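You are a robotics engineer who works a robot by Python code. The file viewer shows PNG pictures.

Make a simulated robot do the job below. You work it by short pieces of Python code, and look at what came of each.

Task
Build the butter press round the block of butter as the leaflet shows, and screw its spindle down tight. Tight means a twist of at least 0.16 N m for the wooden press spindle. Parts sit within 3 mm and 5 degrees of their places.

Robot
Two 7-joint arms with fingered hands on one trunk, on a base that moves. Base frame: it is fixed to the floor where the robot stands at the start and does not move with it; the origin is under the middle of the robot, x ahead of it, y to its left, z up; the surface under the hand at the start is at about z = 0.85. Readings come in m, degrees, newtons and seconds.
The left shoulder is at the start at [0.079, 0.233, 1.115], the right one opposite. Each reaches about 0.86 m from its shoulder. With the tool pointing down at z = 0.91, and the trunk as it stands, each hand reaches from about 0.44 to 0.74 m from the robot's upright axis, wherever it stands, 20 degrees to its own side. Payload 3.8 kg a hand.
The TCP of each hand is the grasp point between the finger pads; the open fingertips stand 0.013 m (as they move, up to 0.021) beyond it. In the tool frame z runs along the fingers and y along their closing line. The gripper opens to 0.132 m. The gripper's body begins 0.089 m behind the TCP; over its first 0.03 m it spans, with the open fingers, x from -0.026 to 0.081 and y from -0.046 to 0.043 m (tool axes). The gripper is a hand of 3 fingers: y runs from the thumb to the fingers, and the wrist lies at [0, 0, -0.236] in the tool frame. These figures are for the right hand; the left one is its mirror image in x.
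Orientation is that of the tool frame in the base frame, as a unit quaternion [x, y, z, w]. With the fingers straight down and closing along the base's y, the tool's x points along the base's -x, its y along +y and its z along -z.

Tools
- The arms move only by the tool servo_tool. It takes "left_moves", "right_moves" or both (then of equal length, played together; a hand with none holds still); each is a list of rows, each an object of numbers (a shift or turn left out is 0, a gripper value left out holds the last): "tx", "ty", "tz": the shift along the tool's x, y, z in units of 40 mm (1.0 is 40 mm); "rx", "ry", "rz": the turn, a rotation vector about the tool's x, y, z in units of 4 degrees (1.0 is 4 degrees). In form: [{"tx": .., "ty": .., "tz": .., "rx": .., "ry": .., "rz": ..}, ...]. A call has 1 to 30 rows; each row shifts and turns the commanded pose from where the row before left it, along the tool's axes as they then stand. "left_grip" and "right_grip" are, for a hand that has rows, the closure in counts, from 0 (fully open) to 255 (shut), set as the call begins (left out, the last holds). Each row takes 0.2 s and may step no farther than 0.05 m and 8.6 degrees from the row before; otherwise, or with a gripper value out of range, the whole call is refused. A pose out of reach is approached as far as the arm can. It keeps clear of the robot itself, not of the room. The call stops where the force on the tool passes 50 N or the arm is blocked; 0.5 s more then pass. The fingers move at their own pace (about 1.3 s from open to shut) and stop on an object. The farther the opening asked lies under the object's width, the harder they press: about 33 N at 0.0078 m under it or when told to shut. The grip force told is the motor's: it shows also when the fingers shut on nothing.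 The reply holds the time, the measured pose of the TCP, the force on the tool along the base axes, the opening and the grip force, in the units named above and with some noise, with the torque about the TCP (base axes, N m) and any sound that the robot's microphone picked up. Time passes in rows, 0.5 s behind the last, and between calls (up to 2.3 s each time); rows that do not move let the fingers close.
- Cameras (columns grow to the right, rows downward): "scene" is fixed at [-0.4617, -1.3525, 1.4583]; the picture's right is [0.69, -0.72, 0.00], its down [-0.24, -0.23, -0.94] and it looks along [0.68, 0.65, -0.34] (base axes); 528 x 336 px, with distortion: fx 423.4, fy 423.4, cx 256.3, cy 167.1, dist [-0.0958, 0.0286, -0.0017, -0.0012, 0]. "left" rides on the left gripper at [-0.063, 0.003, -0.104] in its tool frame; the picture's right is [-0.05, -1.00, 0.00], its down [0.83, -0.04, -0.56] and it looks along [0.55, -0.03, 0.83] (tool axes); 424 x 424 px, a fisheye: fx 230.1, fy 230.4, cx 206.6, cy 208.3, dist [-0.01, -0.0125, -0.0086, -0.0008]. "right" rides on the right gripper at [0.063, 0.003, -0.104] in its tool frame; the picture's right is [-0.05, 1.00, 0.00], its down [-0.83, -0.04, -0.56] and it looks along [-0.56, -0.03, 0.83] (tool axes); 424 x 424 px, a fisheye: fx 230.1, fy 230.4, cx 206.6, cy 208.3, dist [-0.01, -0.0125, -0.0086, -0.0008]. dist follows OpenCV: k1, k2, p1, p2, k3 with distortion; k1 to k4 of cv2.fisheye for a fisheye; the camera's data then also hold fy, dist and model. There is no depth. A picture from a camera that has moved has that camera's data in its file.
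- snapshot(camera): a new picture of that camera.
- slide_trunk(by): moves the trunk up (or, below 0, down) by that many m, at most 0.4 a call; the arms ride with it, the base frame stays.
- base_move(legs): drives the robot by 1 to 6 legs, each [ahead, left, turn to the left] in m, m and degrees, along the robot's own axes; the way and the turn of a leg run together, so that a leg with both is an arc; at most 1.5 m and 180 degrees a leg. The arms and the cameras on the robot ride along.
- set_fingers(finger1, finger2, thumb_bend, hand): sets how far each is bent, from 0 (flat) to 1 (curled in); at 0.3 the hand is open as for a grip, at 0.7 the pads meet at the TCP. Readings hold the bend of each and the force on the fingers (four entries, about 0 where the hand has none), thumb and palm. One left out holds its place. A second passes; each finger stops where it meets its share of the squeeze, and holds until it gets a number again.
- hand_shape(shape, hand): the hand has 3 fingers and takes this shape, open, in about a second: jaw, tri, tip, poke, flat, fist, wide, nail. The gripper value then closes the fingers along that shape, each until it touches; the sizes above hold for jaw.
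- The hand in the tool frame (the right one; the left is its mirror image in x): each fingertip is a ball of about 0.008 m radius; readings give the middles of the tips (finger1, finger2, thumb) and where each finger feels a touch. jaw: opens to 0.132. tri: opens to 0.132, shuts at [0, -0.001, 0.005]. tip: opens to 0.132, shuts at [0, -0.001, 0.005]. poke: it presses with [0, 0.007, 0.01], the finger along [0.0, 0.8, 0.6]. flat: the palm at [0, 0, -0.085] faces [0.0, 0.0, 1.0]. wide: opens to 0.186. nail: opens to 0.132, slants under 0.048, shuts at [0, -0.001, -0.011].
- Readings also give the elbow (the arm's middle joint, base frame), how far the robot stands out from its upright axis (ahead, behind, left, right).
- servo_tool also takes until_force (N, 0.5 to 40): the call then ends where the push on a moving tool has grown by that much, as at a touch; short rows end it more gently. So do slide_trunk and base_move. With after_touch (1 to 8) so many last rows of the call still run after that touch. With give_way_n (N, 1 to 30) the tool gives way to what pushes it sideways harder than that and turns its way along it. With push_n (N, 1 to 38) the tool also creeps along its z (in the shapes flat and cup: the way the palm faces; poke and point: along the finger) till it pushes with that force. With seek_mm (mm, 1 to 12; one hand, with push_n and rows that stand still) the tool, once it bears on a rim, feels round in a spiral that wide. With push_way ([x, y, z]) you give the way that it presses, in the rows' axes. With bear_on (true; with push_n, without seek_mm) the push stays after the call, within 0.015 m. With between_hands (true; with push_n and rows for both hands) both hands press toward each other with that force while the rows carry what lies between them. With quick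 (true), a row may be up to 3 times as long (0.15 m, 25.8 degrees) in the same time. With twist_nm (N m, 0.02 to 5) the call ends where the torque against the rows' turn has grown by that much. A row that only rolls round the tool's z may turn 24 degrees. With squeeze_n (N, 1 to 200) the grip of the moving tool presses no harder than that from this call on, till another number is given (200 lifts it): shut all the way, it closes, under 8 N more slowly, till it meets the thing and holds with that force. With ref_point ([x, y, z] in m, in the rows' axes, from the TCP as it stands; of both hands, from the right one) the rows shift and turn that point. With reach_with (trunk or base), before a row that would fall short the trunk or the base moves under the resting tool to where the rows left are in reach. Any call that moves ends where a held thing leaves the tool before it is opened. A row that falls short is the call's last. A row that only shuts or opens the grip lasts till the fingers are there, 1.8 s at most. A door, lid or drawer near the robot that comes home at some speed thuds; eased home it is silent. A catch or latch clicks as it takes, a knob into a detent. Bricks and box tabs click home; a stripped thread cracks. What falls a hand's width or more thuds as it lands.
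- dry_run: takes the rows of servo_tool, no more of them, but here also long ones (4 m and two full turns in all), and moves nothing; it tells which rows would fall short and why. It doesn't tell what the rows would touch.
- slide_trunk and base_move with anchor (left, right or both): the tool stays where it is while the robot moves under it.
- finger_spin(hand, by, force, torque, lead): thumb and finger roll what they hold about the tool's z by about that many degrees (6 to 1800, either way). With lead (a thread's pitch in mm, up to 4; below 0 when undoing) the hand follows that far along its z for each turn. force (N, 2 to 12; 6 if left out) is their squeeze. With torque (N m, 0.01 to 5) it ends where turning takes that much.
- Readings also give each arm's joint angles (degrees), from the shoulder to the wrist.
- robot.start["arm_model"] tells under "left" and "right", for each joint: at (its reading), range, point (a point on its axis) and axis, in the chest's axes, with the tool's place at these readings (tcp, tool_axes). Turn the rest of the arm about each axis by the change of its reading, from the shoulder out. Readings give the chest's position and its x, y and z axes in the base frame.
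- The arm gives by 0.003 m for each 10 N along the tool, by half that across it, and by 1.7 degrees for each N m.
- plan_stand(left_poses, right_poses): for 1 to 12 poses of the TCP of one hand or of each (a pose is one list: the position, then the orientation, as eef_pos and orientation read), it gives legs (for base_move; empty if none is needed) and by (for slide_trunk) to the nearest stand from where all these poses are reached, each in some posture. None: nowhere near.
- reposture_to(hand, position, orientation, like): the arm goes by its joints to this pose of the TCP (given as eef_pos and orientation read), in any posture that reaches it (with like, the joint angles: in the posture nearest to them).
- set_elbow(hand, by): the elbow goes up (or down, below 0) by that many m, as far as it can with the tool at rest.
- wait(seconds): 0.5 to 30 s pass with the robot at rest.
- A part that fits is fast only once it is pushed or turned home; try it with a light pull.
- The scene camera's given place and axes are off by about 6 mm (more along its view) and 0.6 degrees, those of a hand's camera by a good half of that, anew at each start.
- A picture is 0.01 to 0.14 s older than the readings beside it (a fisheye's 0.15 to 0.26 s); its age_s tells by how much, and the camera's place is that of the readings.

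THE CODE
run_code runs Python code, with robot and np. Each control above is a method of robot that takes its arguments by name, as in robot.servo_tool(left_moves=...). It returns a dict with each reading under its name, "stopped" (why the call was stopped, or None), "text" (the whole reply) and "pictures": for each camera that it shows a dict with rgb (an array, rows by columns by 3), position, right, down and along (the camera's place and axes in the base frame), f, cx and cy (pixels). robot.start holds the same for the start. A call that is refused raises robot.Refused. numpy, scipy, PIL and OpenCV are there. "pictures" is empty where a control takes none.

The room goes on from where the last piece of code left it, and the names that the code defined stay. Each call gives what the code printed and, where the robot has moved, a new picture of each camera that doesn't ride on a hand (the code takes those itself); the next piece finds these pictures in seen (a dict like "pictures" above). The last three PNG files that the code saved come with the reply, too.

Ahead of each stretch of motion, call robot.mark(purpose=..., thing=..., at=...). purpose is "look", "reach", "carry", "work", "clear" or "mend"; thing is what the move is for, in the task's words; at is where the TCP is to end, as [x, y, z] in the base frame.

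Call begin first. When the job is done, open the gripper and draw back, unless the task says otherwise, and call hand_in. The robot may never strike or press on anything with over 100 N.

Request:
begin()

```text
The code runs in /workdir/runs/start0.
time_s: 0.0
left_eef_pos: [0.366, -0.068, 0.9872]
left_orientation: [0.001, 1.0, 0.0, 0.0]
left_ft_force: [1.6, -0.2, 0.8]
left_moment: [-0.01, -0.01, -0.01]
left_opening: 0.1322
left_grasp_force: 0.0
left_shape: jaw
left_bend: [0.3, 0.3, 0.3]
left_finger forces: [0.0, 0.0, 0.1, 0.0, 0.0, 0.0]
left_fingertips: [[-0.0121, 0.0741, 0.0056], [0.0117, 0.0741, 0.0051], [-0.0002, -0.0755, 0.0042]]
left_joint angles: [127.5, 32.4, -71.8, 103.7, -73.1, 91.7, 10.2]
left_elbow: [0.3907, 0.229, 1.2054]
right_eef_pos: [0.2843, -0.3339, 1.1627]
right_orientation: [0.0, 1.0, 0.0, 0.001]
right_ft_force: [-0.4, 0.4, -0.4]
right_moment: [-0.05, -0.02, 0.02]
right_opening: 0.1321
right_grasp_force: 0.0
right_shape: jaw
right_bend: [0.3, 0.3, 0.3]
right_finger forces: [0.1, 0.0, 0.0, 0.0, 0.0, 0.0]
right_fingertips: [[0.0118, 0.074, 0.0055], [-0.0119, 0.074, 0.0056], [0.0003, -0.075, 0.0041]]
right_joint angles: [59.0, 136.6, -1.3, 115.0, -35.9, 102.3, 123.4]
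right_elbow: [0.0367, -0.4784, 1.3122]
trunk travel left (down, up): [-0.4, 0.082]
robot x, y, heading: [-0.0013, 0.0022, 0.1]
stands out: [0.455, 0.28, 0.309, 0.557]
chest position: [0.0331, 0.0004, 1.1015]
chest axes: [[0.9148, 0.0, -0.4039], [0.0, 1.0, 0.0], [0.4039, 0.0, 0.9148]]
at 0 s; pictures: scene
```

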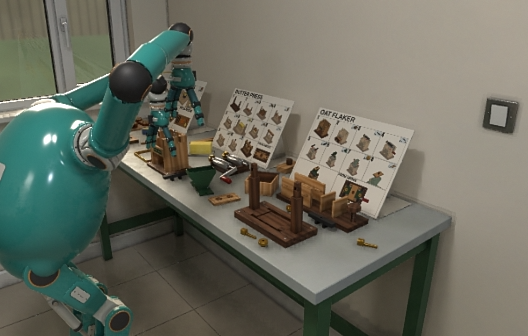

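```python
from PIL import Image
import cv2
print(robot.start.keys())
def snap(cam):
    r = robot.snapshot(camera=cam)
    return r['pictures'][cam]
def save(p,name,s=2,crop=None):
    im = Image.fromarray(np.asarray(p['rgb'] if isinstance(p,dict) else p).astype(np.uint8))
    if crop: im=im.crop(crop)
    im = im.resize((int(im.width*s),int(im.height*s)),Image.LANCZOS)
    im.save(name)
S0=snap('scene');L0=snap('left');R0=snap('right')
save(S0,'s.png',3);save(L0,'l.png',2.5);save(R0,'r.png',2.5)
for p in (S0,L0,R0): print({k:v for k,v in p.items() if k!='rgb'})
print(robot.start['arm_model'])
```

```text
dict_keys(['stopped', 'text', 'time_s', 'left_eef_pos', 'left_orientation', 'left_ft_force', 'left_moment', 'left_opening', 'left_grasp_force', 'left_shape', 'left_bend', 'left_finger forces', 'left_fingertips', 'left_joint angles', 'left_elbow', 'right_eef_pos', 'right_orientation', 'right_ft_force', 'right_moment', 'right_opening', 'right_grasp_force', 'right_shape', 'right_bend', 'right_finger forces', 'right_fingertips', 'right_joint angles', 'right_elbow', 'trunk travel left (down, up)', 'robot x, y, heading', 'stands out', 'chest position', 'chest axes', 'pictures', 'arm_model'])
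{'position': array([-0.4617, -1.3525,  1.4583]), 'right': array([ 0.6948, -0.7192,  0.    ]), 'down': array([-0.2411, -0.2329, -0.9421]), 'along': array([ 0.6776,  0.6546, -0.3352]), 'f': 423.4, 'cx': 256.3, 'cy': 167.1, 'fy': 423.4, 'dist': array([-0.0958,  0.0286, -0.0017, -0.0012,  0.    ]), 'model': 'radial', 'age_s': 0.049}
{'position': array([ 0.4293, -0.0665,  1.092 ]), 'right': array([ 5.210e-02, -9.986e-01,  1.000e-04]), 'down': array([-0.8302, -0.0433,  0.5558]), 'along': array([-0.555 , -0.029 , -0.8313]), 'f': 230.1, 'cx': 206.6, 'cy': 208.3, 'fy': 230.4, 'dist': array([-0.01  , -0.0125, -0.0086, -0.0008]), 'model': 'fisheye', 'age_s': 0.184}
{'position': array([ 0.2217, -0.33  ,  1.267 ]), 'right': array([ 0.0516,  0.9987, -0.0012]), 'down': array([ 0.8307, -0.0423,  0.5551]), 'along': array([ 0.5542, -0.0297, -0.8318]), 'f': 230.1, 'cx': 206.6, 'cy': 208.3, 'fy': 230.4, 'dist': array([-0.01  , -0.0125, -0.0086, -0.0008]), 'model': 'fisheye', 'age_s': 0.216}
{'left': {'at': [127.48, 32.44, -71.84, 103.71, -73.13, 91.67, 10.16], 'range': [[-66.0, 170.0], [-23.0, 147.0], [-147.0, 147.0], [2.0, 144.0], [-164.0, 164.0], [-115.0, 115.0], [-172.0, 172.0]], 'point': [[0.02, 0.1739, 0.0], [0.0362, 0.2332, 0.0313], [0.1102, 0.2407, 0.0931], [0.2833, 0.2289, 0.2405], [0.2889, 0.1305, 0.2554], [0.2539, -0.0687, 0.2466], [0.2761, -0.0687, 0.1963]], 'axis': [[0.0, -0.9553, -0.2955], [-0.6085, -0.2345, 0.7581], [-0.7656, -0.0778, -0.6386], [0.6432, -0.0792, -0.7616], [0.173, 0.984, 0.0438], [0.9005, -0.176, 0.3978], [-0.4039, 0.0007, 0.9148]], 'slides': [False, False, False, False, False, False, False], 'tcp': [0.3493, -0.0688, 0.0304], 'tool_axes': [[-0.9148, -0.0005, -0.4039], [-0.0001, 1.0, -0.0009], [0.4039, -0.0007, -0.9148]]}, 'right': {'at': [59.01, 136.58, -1.31,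 115.03, -35.94, 102.27, 123.38], 'range': [[-66.0, 170.0], [-23.0, 147.0], [-147.0, 147.0], [2.0, 144.0], [-164.0, 164.0], [-115.0, 115.0], [-172.0, 172.0]], 'point': [[0.02, -0.1739, 0.0], [0.0375, -0.24, 0.0095], [-0.0032, -0.3133, 0.0577], [-0.0824, -0.4772, 0.1943], [-0.0242, -0.4433, 0.2678], [0.1094, -0.3345, 0.3741], [0.1316, -0.3345, 0.3238]], 'axis': [[0.0, -0.9553, 0.2955], [-0.5149, -0.2533, -0.8189], [-0.4207, -0.7577, 0.4989], [-0.7349, 0.607, 0.3023], [0.6599, 0.5376, 0.5249], [-0.5034, 0.835, -0.2222], [0.4047, 0.0007, -0.9145]], 'slides': [False, False, False, False, False, False, False], 'tcp': [0.205, -0.3344, 0.1579], 'tool_axes': [[-0.9145, -0.0001, -0.4047], [-0.0003, 1.0, 0.0006], [0.4047, 0.0007, -0.9145]]}}
at 0 s; pictures: s.png, l.png, r.png
```

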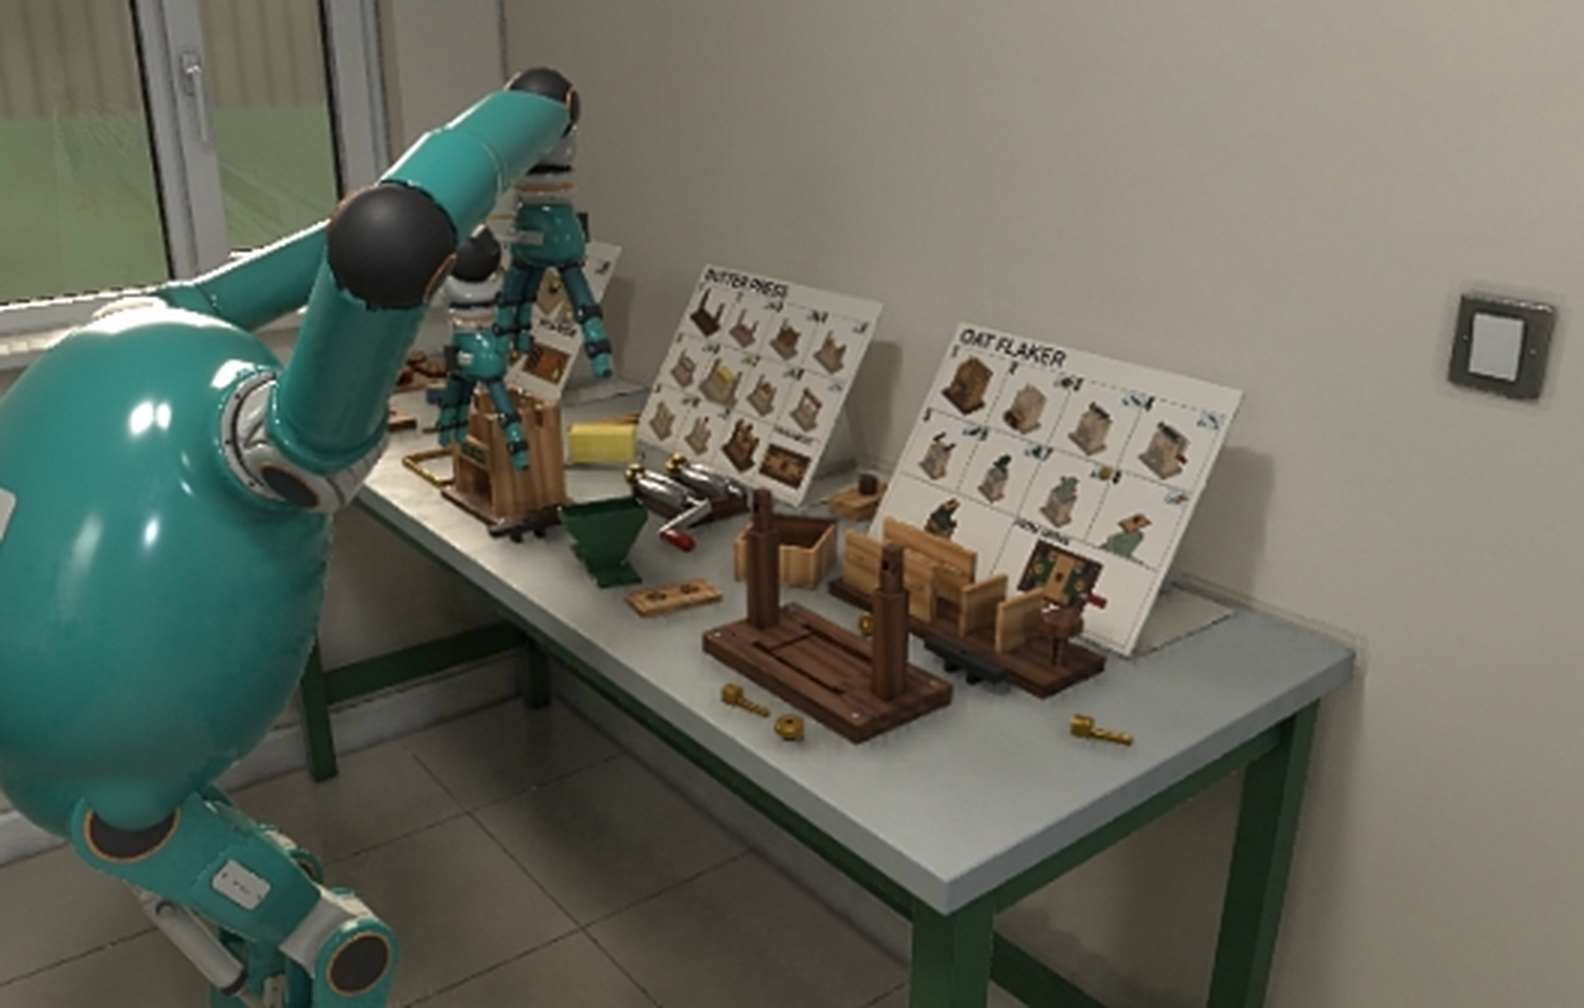

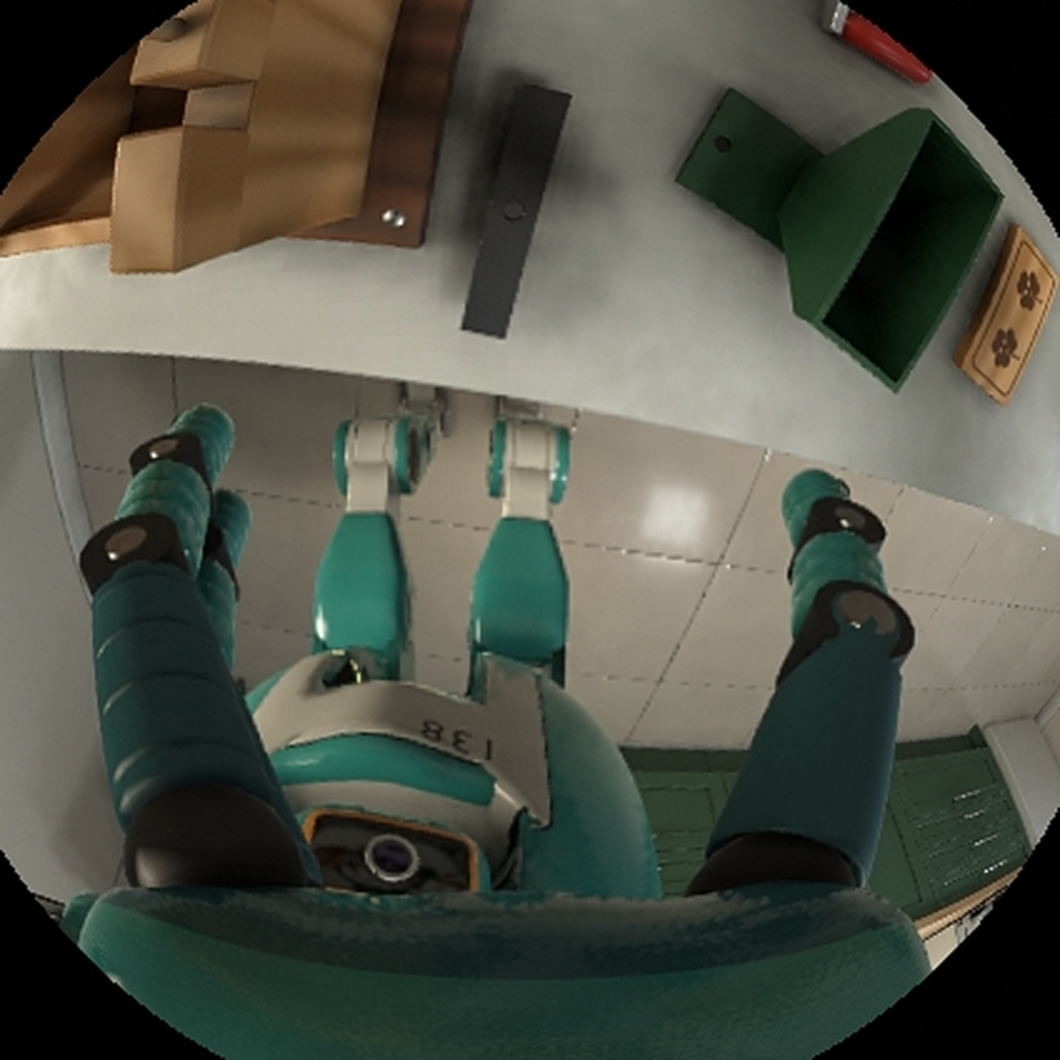

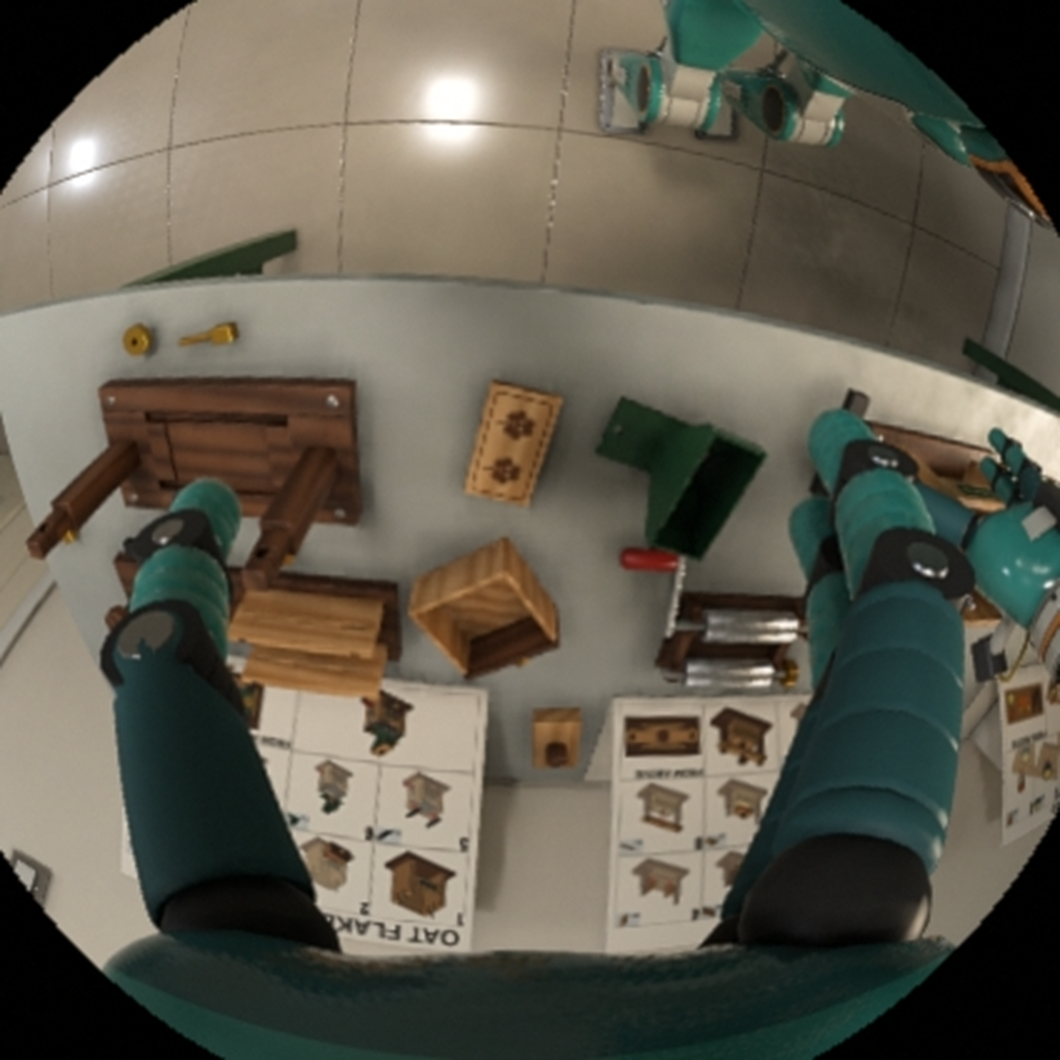

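```python
def avg(cam,n=8):
    ps=[snap(cam) for _ in range(n)]
    p=dict(ps[-1]); p['rgb']=np.mean([q['rgb'].astype(float) for q in ps],0)
    for k in ('position','right','down','along'): p[k]=np.mean([q[k] for q in ps],0)
    return p
S0=avg('scene',10)
save(S0,'a.png',10,(205,80,305,175))
save(S0,'b.png',8,(225,150,395,255))
save(S0,'c.png',8,(115,110,265,215))
```

```text
at 0 s; pictures: a.png, b.png, c.png
```

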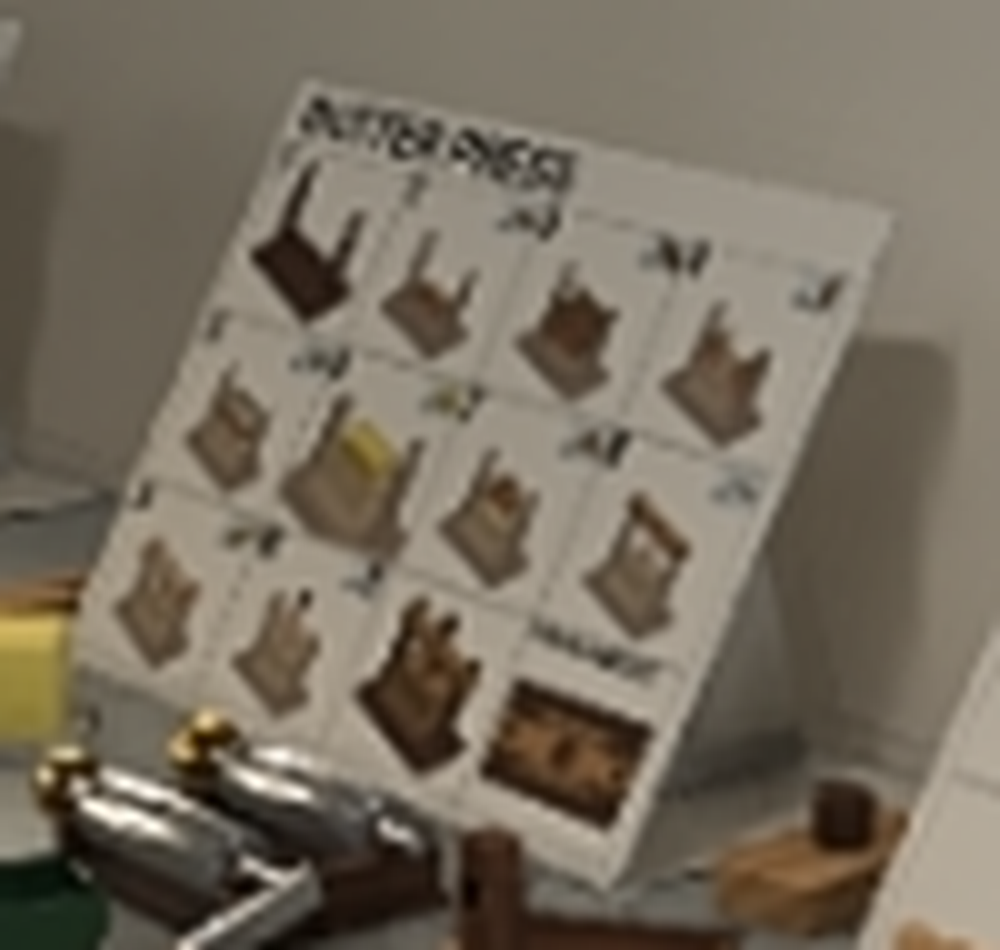

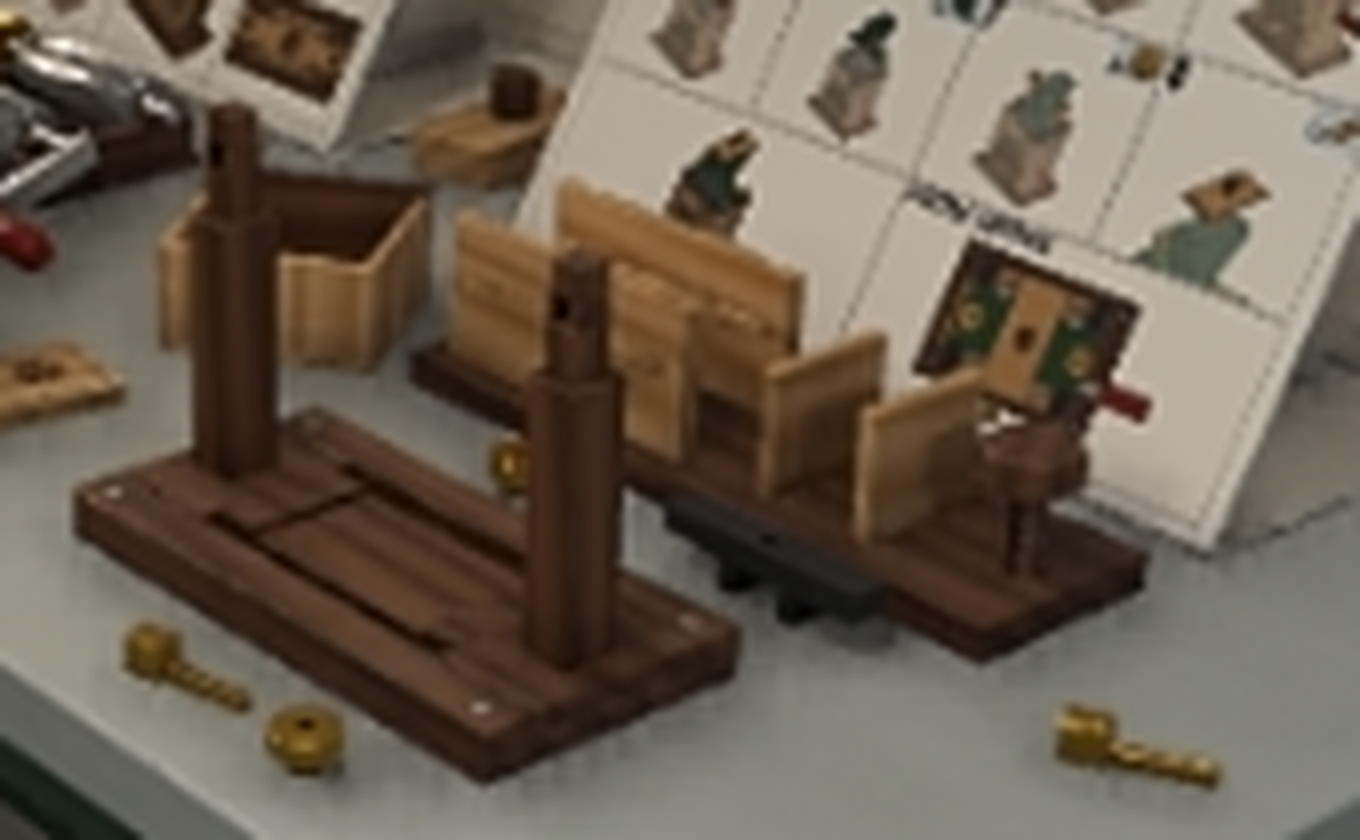

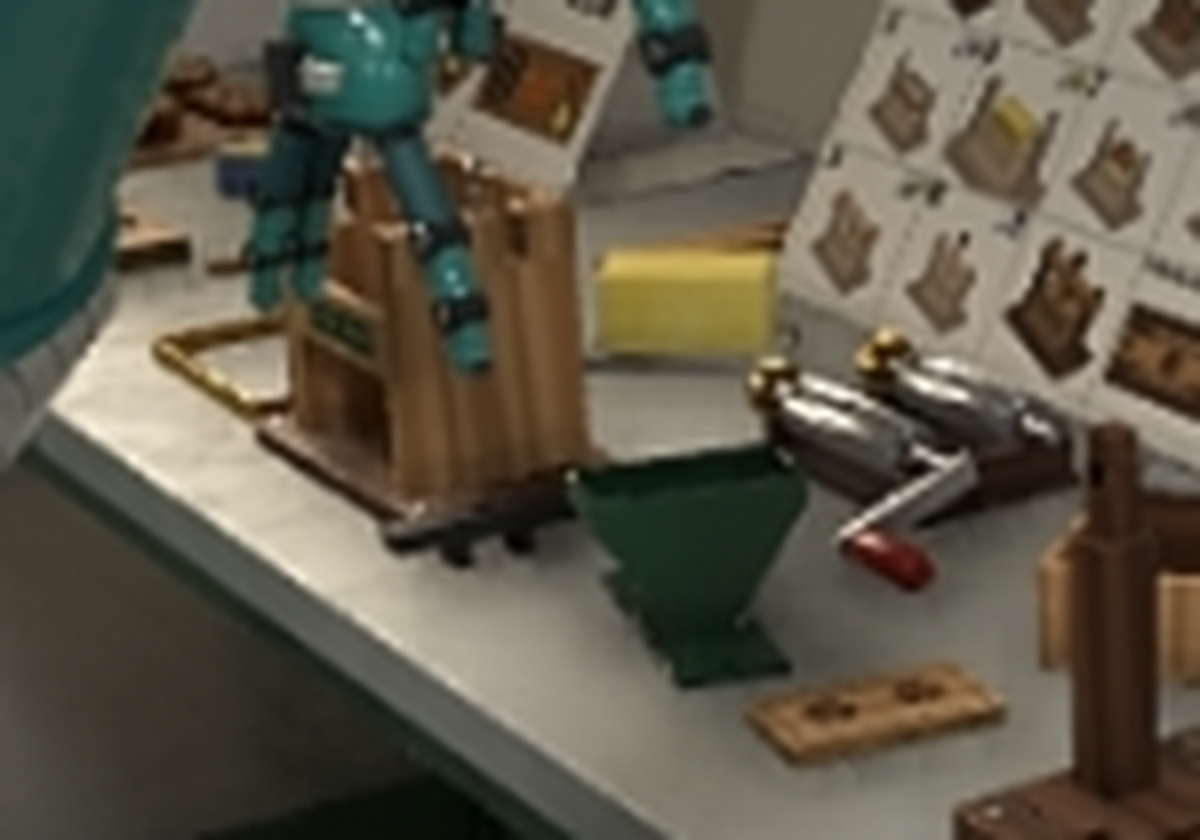

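```python
from scipy.spatial.transform import Rotation as Rot
np.set_printoptions(precision=4,suppress=True)
def Rcam(p): return np.array([p['right'],p['down'],p['along']]).T
def proj(p,P):
    P=np.asarray(P,float); sh=P.shape[:-1]
    c=(P.reshape(-1,3)-p['position'])@Rcam(p)
    d=p['dist']
    if p['model']=='fisheye':
        r=np.hypot(c[:,0],c[:,1]); th=np.arctan2(r,c[:,2])
        td=th*(1+d[0]*th**2+d[1]*th**4+d[2]*th**6+d[3]*th**8)
        td=np.where(th>1.35,10,td)
        s=td/np.maximum(r,1e-9)
        u=p['f']*c[:,0]*s+p['cx']; v=p['fy']*c[:,1]*s+p['cy']
    else:
        x=c[:,0]/c[:,2];y=c[:,1]/c[:,2];r2=x*x+y*y
        k=1+d[0]*r2+d[1]*r2**2+d[4]*r2**3
        u=p['f']*(x*k+2*d[2]*x*y+d[3]*(r2+2*x*x))+p['cx']
        v=p['fy']*(y*k+d[2]*(r2+2*y*y)+2*d[3]*x*y)+p['cy']
    return np.stack([u,v],-1).reshape(sh+(2,))
def ray(p,uv):
    u,v=uv; d=p['dist']
    x=(u-p['cx'])/p['f'];y=(v-p['cy'])/p['fy']
    if p['model']=='fisheye':
        td=np.hypot(x,y); th=td
        for _ in range(30):
            f=th*(1+d[0]*th**2+d[1]*th**4+d[2]*th**6+d[3]*th**8)-td
            df=1+3*d[0]*th**2+5*d[1]*th**4+7*d[2]*th**6+9*d[3]*th**8
            th-=f/df
        c=np.array([x/td*np.sin(th),y/td*np.sin(th),np.cos(th)])
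    else:
        K=np.array([[p['f'],0,p['cx']],[0,p['fy'],p['cy']],[0,0,1.]])
        q=cv2.undistortPoints(np.array([[[u,v]]],float),K,np.array(d,float))[0,0]
        c=np.array([q[0],q[1],1.])
    w=Rcam(p)@c
    return w/np.linalg.norm(w)
def onz(p,uv,z):
    r=ray(p,uv); t=(z-p['position'][2])/r[2]; return p['position']+t*r
def tri(obs):
    A=np.zeros((3,3));b=np.zeros(3)
    for p,uv in obs:
        r=ray(p,uv);M=np.eye(3)-np.outer(r,r);A+=M;b+=M@p['position']
    X=np.linalg.solve(A,b)
    return X,[float(np.linalg.norm(proj(p,X)-np.array(uv))) for p,uv in obs]
def remap(p,P):
    uv=proj(p,P).astype(np.float32)
    return cv2.remap(np.clip(p['rgb'],0,255).astype(np.float32),uv[...,0],uv[...,1],cv2.INTER_CUBIC).clip(0,255).astype(np.uint8)
def ortho(p,z,xr,yr,res=0.001,grid=0.05,name=None,gain=1):
    # picture up = +x, left = +y
    xs=np.arange(xr[1],xr[0],-res); ys=np.arange(yr[1],yr[0],-res)
    X,Y=np.meshgrid(xs,ys,indexing='ij')
    im=remap(p,np.stack([X,Y,np.full_like(X,z)],-1))
    if gain!=1: im=(255*(im/255.)**(1/gain)).astype(np.uint8)
    im=np.ascontiguousarray(im)
    if grid:
        ov=im.copy()
        for x in np.arange(np.ceil(xr[0]/grid)*grid,xr[1],grid):
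            r=int(round((xr[1]-x)/res)); cv2.line(ov,(0,r),(im.shape[1],r),(0,255,255),1)
        for y in np.arange(np.ceil(yr[0]/grid)*grid,yr[1],grid):
            c=int(round((yr[1]-y)/res)); cv2.line(ov,(c,0),(c,im.shape[0]),(0,255,255),1)
        im=cv2.addWeighted(im,0.75,ov,0.25,0)
        for x in np.arange(np.ceil(xr[0]/grid)*grid,xr[1],grid):
            r=int(round((xr[1]-x)/res)); cv2.putText(im,'%.2f'%x,(2,r-2),0,0.45,(255,255,0),1)
        for y in np.arange(np.ceil(yr[0]/grid)*grid,yr[1],grid):
            c=int(round((yr[1]-y)/res)); cv2.putText(im,'%.2f'%y,(c+2,12),0,0.45,(255,255,0),1)
    if name: Image.fromarray(im).save(name)
    return im
R0=avg('right',8);L0=avg('left',8)
ortho(R0,0.85,(0.25,0.95),(-0.95,0.35),0.0008,name='a.png')
ortho(S0,0.85,(0.25,0.95),(-0.95,0.55),0.0009,name='b.png')
# screws of base
def sc(x,y): return ((x+.5)/8+225-.5,(y+.5)/8+150-.5)
def rc(x,y): return ((x+.5)/2.5-.5,(y+.5)/2.5-.5)
print(tri([(S0,sc(112,492)),(R0,rc(333,401))]))
print(tri([(S0,sc(481,708)),(R0,rc(111,400))]))
print(tri([(S0,sc(688,621)),(R0,rc(134,497))]))
print(tri([(S0,sc(305,722)),(R0,rc(133,342))]))
for uv in [(303,80),(893,212),(608,885)]:
    print(uv)
def sa(x,y): return ((x+.5)/10+205-.5,(y+.5)/10+80-.5)
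print(tri([(S0,sa(608,885)),(R0,rc(613,699))]))
print(tri([(S0,sa(845,790)),(R0,rc(556,753))]))
```

```text
(array([ 0.3653, -0.4748,  0.8825]), [0.3452200659654556, 0.5941450824608819])
(array([ 0.3375, -0.6885,  0.8797]), [0.4787430175357747, 0.6296889181201208])
(array([ 0.4363, -0.7025,  0.8802]), [0.8155763606469508, 1.0197191733200603])
(array([ 0.2924, -0.6472,  0.8766]), [0.4288084580144787, 0.5983336104974434])
(303, 80)
(893, 212)
(608, 885)
(array([ 0.7264, -0.2523,  0.8749]), [0.9767073639587448, 1.437253243925406])
(array([ 0.7911, -0.3179,  0.9087]), [2.7543590010244006, 3.807853757999347])
at 0 s; pictures: a.png, b.png
```

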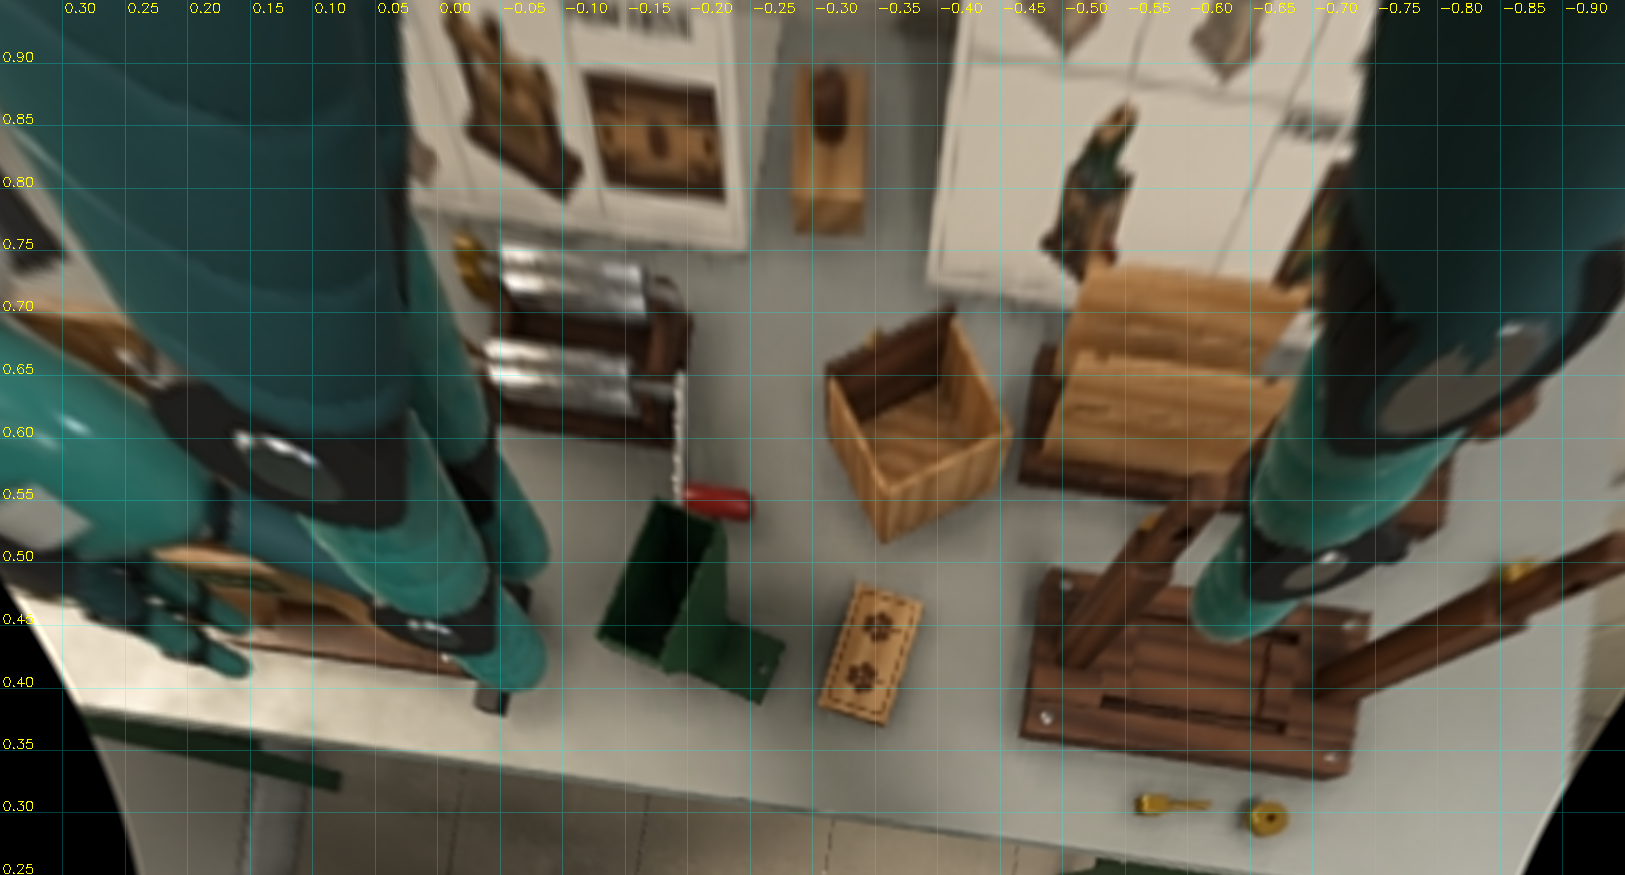

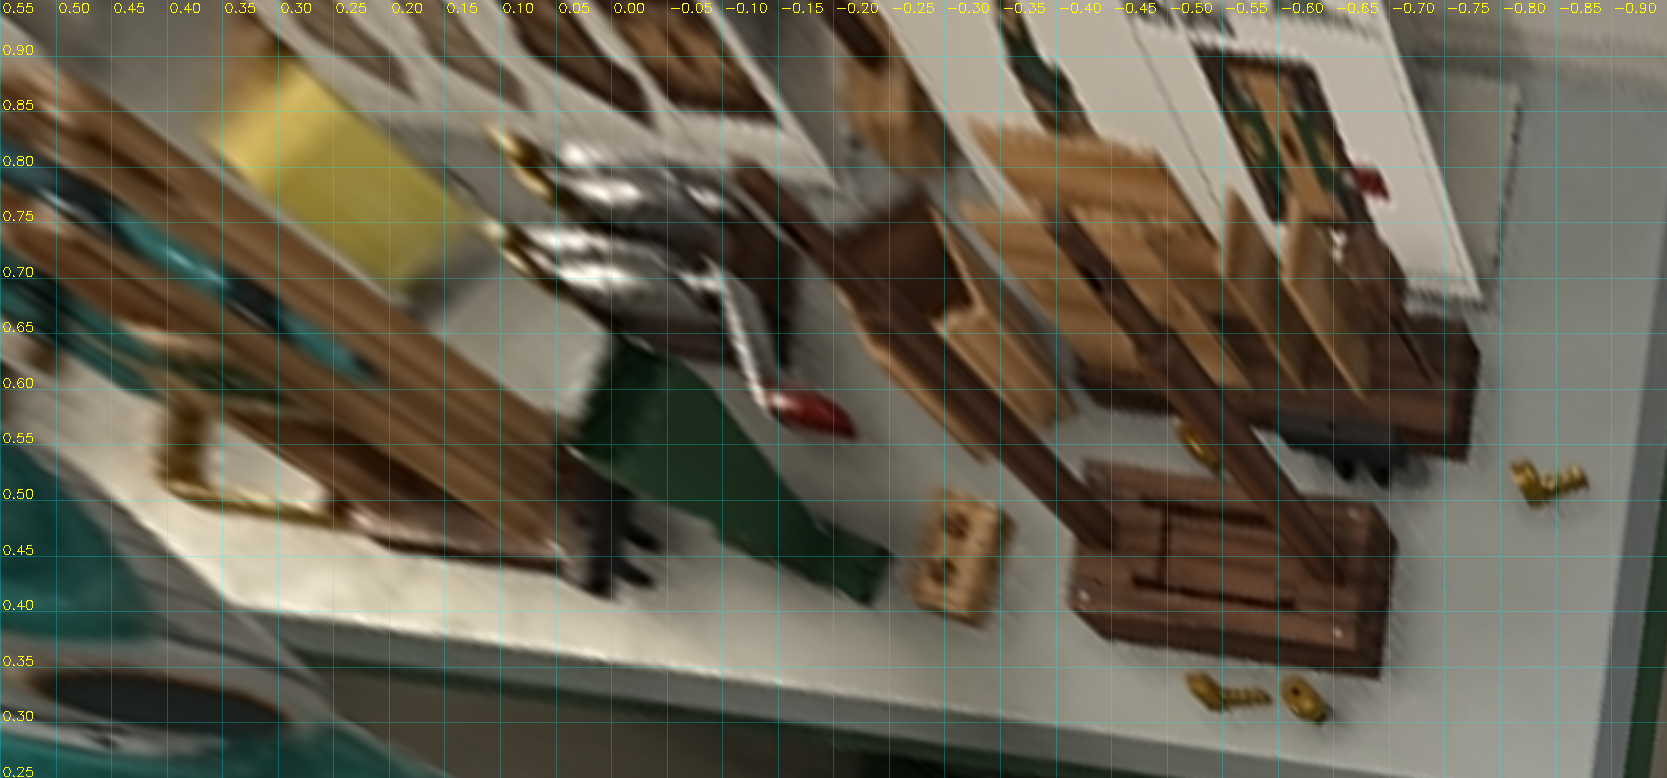

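```python
from scipy.optimize import least_squares
from scipy.spatial.transform import Slerp
BR=np.array([0.7264,-0.2523,0.8749])
def lf(x):
    yaw,tilt,w,h=x
    u=np.array([np.sin(yaw),np.cos(yaw),0]); n=np.array([np.cos(yaw),-np.sin(yaw),0]); v=n*np.sin(tilt)+np.array([0,0,np.cos(tilt)])
    return u,v,w,h
def res(x):
    u,v,w,h=lf(x)
    return np.r_[proj(S0,BR+v*h)-sa(893,212),proj(S0,BR+v*h+u*w)-sa(303,80)]
o=least_squares(res,[0.1,0.4,0.38,0.3]);print(np.degrees(o.x[:2]),o.x[2:],o.fun)
LU,LV,LW,LH=lf(o.x); LC=BR+LU*LW/2+LV*LH/2; print(LC,BR+LV*LH,BR+LV*LH+LU*LW)
def leaf(p,name,res=0.0003,ur=None,vr=None):
    ur=ur or (-0.01,LW+0.01); vr=vr or (-0.02,LH+0.01)
    U,V=np.meshgrid(np.arange(ur[1],ur[0],-res),np.arange(vr[1],vr[0],-res))
    im=remap(p,BR+U[...,None]*LU+V[...,None]*LV); Image.fromarray(im).save(name); return im
leaf(S0,'a.png');leaf(R0,'b.png')
def state(n=1):
    rs=[robot.snapshot(camera='scene') for _ in range(n)]
    return rs
r=robot.snapshot(camera='scene'); print(r.keys()); print(r['text'])
```

```text
[ 9.0155 29.5331] [0.426 0.301] [0. 0. 0. 0.]
[ 0.8331 -0.0536  1.0059] [ 0.873  -0.2756  1.1368] [0.9397 0.1452 1.1368]
dict_keys(['stopped', 'text', 'taken', 'pictures'])
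taken
at 0 s; pictures: a.png, b.png
```

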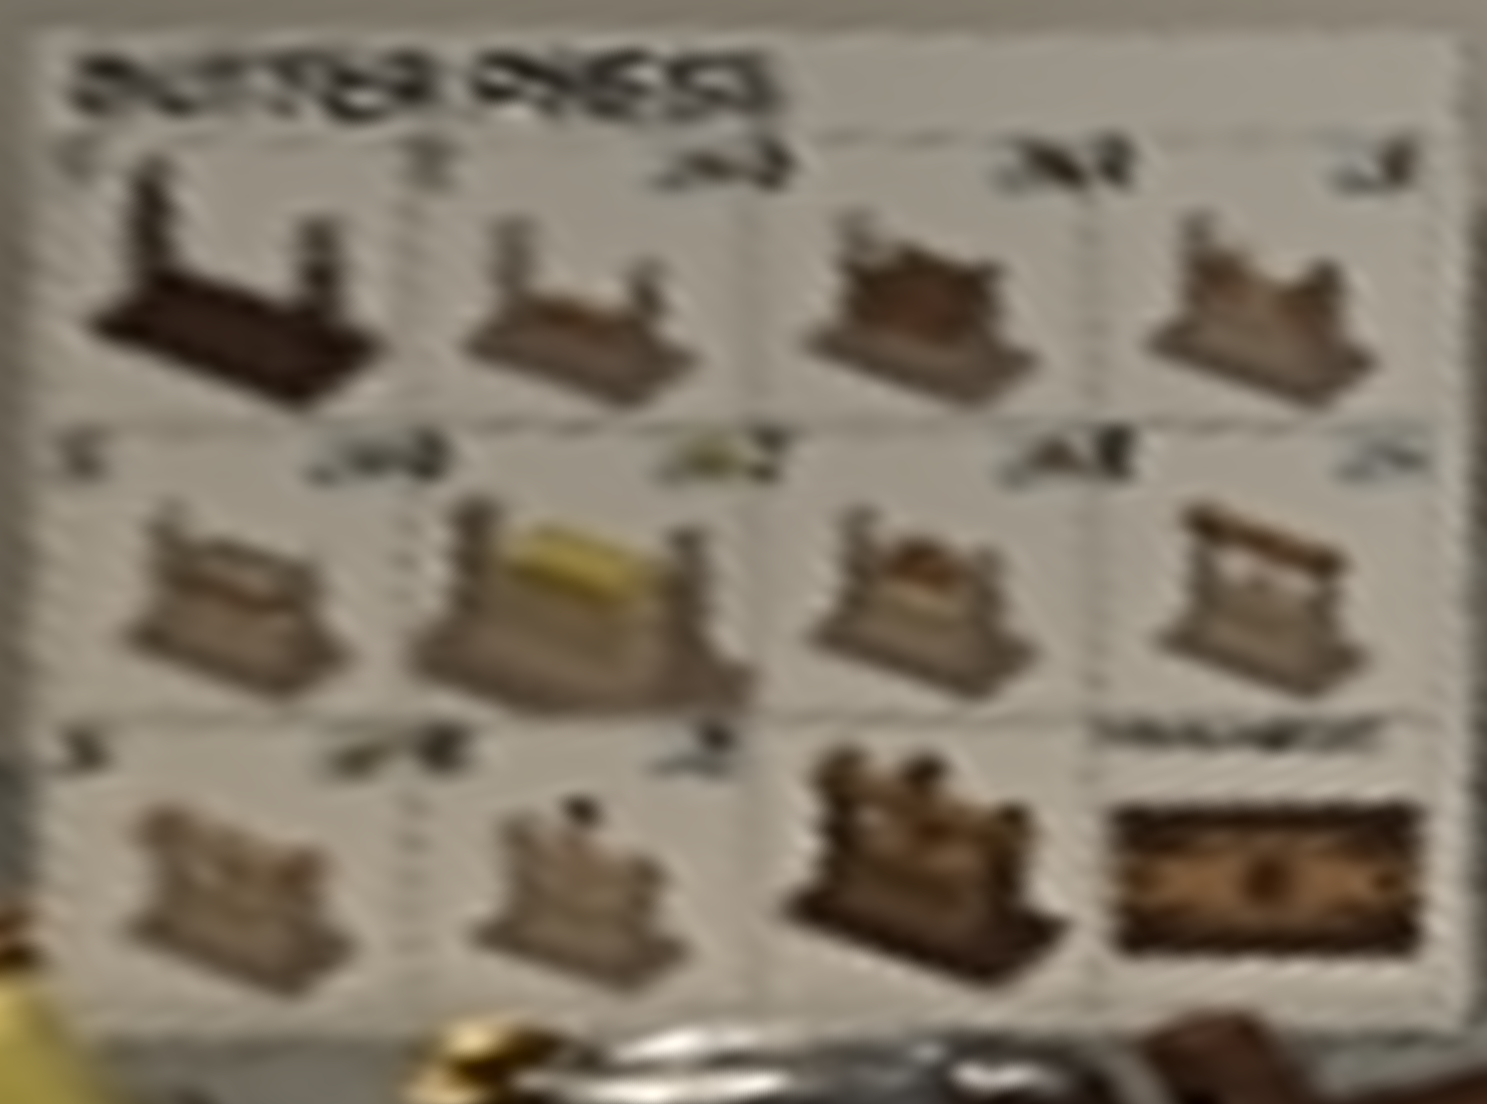

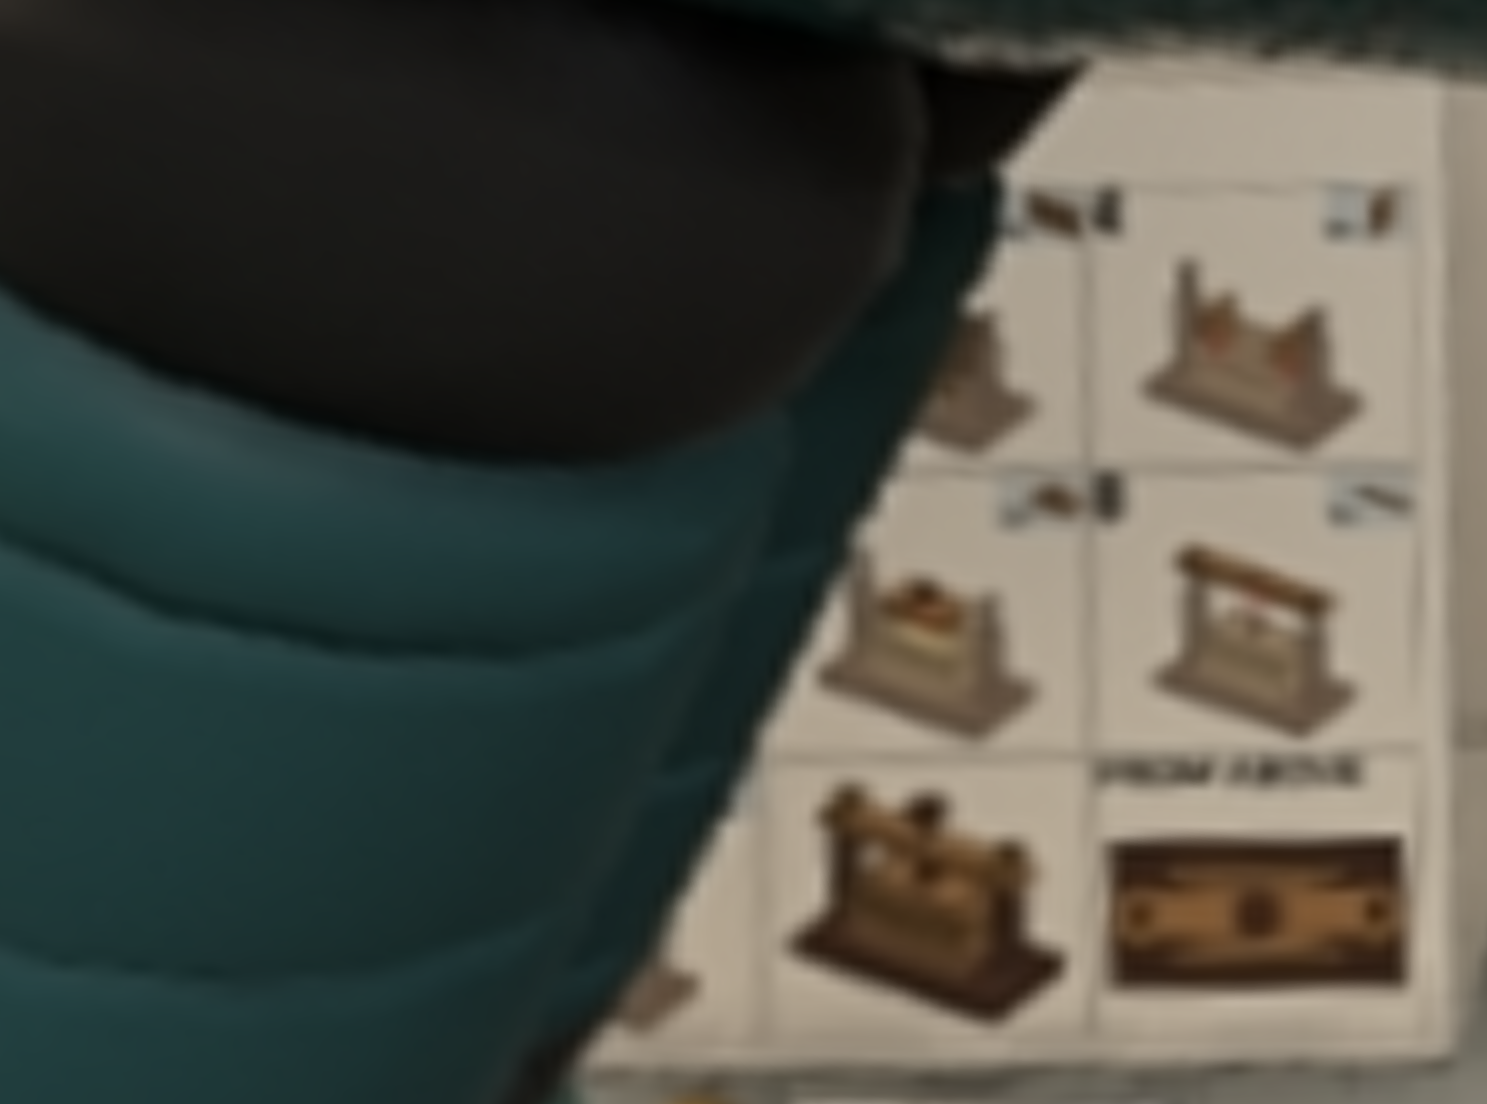

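```python
from scipy.interpolate import PchipInterpolator
from scipy.spatial.transform import RotationSpline
ST=dict(robot.start)
LOG=[]
def upd(r,quiet=False):
    global ST
    if 'left_eef_pos' in r or 'right_eef_pos' in r: ST.update({k:v for k,v in r.items() if k!='pictures'})
    LOG.append({k:v for k,v in r.items() if k!='pictures'})
    return r
def pose(h): return np.array(ST[h+'_eef_pos'],float),Rot.from_quat(ST[h+'_orientation'])
def show(h,r=None):
    r=r or ST
    p,R=pose(h)
    print(h,'t',r.get('time_s'),'stop',r.get('stopped'),'p',p,'q',R.as_quat(),'F',r.get(h+'_ft_force'),'M',r.get(h+'_moment'),'open',r.get(h+'_opening'),'gf',r.get(h+'_grasp_force'),'J',r.get(h+'_joint angles'))
def RZ(a): return Rot.from_euler('z',a,degrees=True)
def RY(a): return Rot.from_euler('y',a,degrees=True)
def RX(a): return Rot.from_euler('x',a,degrees=True)
DOWN=Rot.from_quat([0,1,0,0])
def ori(yaw=0,pitch=0,roll=0):
    # pitch: fingers lean forward (along yaw); roll about the fingers first (as yaw when pointing down)
    return RZ(yaw)*RY(-pitch)*RZ(roll)*DOWN
def path(p0,R0,wps,step=0.035,ang=7.5,n=None,ease=True):
    P=[np.array(p0,float)]+[np.array(w[0],float) for w in wps]; Rs=[R0]+[w[1] for w in wps]
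    s=[0]
    for i in range(1,len(P)):
        s.append(s[-1]+max(np.linalg.norm(P[i]-P[i-1])/step,np.degrees((Rs[i-1].inv()*Rs[i]).magnitude())/ang,1e-3))
    s=np.array(s); 
    fp=PchipInterpolator(s,np.array(P)) if len(P)>2 else (lambda t: P[0]+np.outer(t/s[-1],P[1]-P[0]))
    fr=Slerp(s,Rot.concatenate(Rs))
    tt=np.linspace(0,s[-1],600); pp=fp(tt); rr=fr(tt)
    d=np.maximum(np.linalg.norm(np.diff(pp,axis=0),axis=1)/step,np.degrees((rr[:-1].inv()*rr[1:]).magnitude())/ang)+1e-9
    c=np.r_[0,np.cumsum(d)]
    N=n or max(1,int(np.ceil(c[-1]-1e-3))+(1 if ease and c[-1]>2 else 0))
    w=np.ones(N)
    if ease and N>3: w[0]=w[-1]=0.5
    u=np.cumsum(w)/w.sum()*c[-1]
    t=np.clip(np.interp(u,c,tt),0,s[-1])
    return [(a,b) for a,b in zip(fp(t),fr(t))]
def torows(p0,R0,poses):
    rows=[];p,R=np.array(p0,float),R0
    for q,Q in poses:
        t=R.inv().apply(q-p)/0.04; a=np.degrees((R.inv()*Q).as_rotvec())/4
        rows.append(dict(tx=float(t[0]),ty=float(t[1]),tz=float(t[2]),rx=float(a[0]),ry=float(a[1]),rz=float(a[2])))
        p,R=q,Q
    return rows
def mk(h,wps,still=0,**k):
    p0,R0_=pose(h)
    return torows(p0,R0_,path(p0,R0_,wps,**k))+[{'tx':0.0}]*still
def dry(h,wps,**k):
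    rows=mk(h,wps,**k)
    if len(rows)>30:
        rows=mk(h,wps,n=30)
    r=robot.dry_run(**{h+'_moves':rows}); print(len(rows),r['text']); return r
def go(h,wps,grip=None,step=0.035,ang=7.5,n=None,still=0,ease=True,verbose=True,**kw):
    rows=mk(h,wps,still=still,step=step,ang=ang,n=n,ease=ease)
    while rows:
        a={h+'_moves':rows[:30]}; rows=rows[30:]
        if grip is not None: a[h+'_grip']=int(grip)
        r=upd(robot.servo_tool(**a,**kw))
        if r['stopped']: break
    if verbose:
        show(h,r)
        extra=[l for l in r['text'].split('\n') if l.split(':')[0] not in r or l.split(':')[0] in('sound',)]
        if extra: print('  |',' / '.join(extra))
    return r
CAMOFF={'left':np.array([-0.063,0.003,-0.104]),'right':np.array([0.063,0.003,-0.104])}
def tcp_for_cam(h,c,R): return np.array(c)-R.apply(CAMOFF[h])
Rl=ori(-9,78); pl=tcp_for_cam('left',(0.655,-0.075,1.115),Rl); print(pl)
dry('left',[((0.48,-0.075,1.03),ori(-4,35)),(pl,Rl)])
```

```text
[ 0.7421 -0.0918  1.0318]
14 every row is in reach
left fingertips at the last pose, as now bent (base frame): [[0.76, -0.02, 1.043], [0.755, -0.019, 1.019], [0.734, -0.166, 1.031]]
at 0 s; pictures: scene
```

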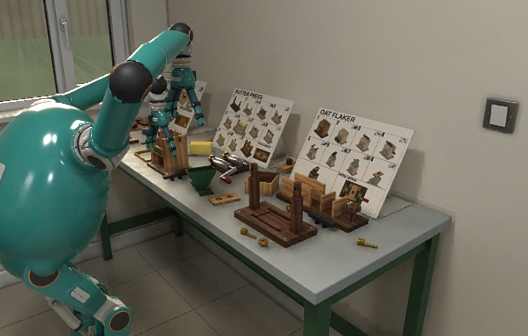

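```python
def scc(x,y): return ((x+.5)/8+115-.5,(y+.5)/8+110-.5)
b=onz(S0,scc(590,470),0.875); r_=ray(S0,scc(573,195)); t=np.hypot(*(b-S0['position'])[:2])/np.hypot(*r_[:2]); print(b,S0['position']+t*r_)
Rl=ori(-9,70); pl=tcp_for_cam('left',(0.66,-0.075,1.135),Rl); print(pl)
robot.mark(purpose='look',thing='butter press leaflet',at=[float(v) for v in pl])
r=go('left',[((0.48,-0.08,1.04),ori(-4,30)),(pl,Rl)])
print(r['left_elbow'],r['chest position'])
L1=avg('left',8)
save(L1,'a.png',2.5); leaf(L1,'b.png')
```

```text
[ 0.5137 -0.0241  0.875 ] [ 0.5131 -0.0237  1.0201]
[ 0.7348 -0.0899  1.0402]
left t 3.1 stop None p [ 0.7339 -0.0911  1.0391] q [ 0.063   0.8173 -0.043   0.5712] F [0.1, -0.2, -0.2] M [-0.03, 0.01, -0.02] open 0.1323 gf 0.1 J [124.2, 28.5, -91.8, 76.7, -147.9, 60.9, 2.8]
[0.3953, 0.2148, 1.1766] [0.0327, 0.0014, 1.1023]
at 3 s; pictures: scene, a.png, b.png
```

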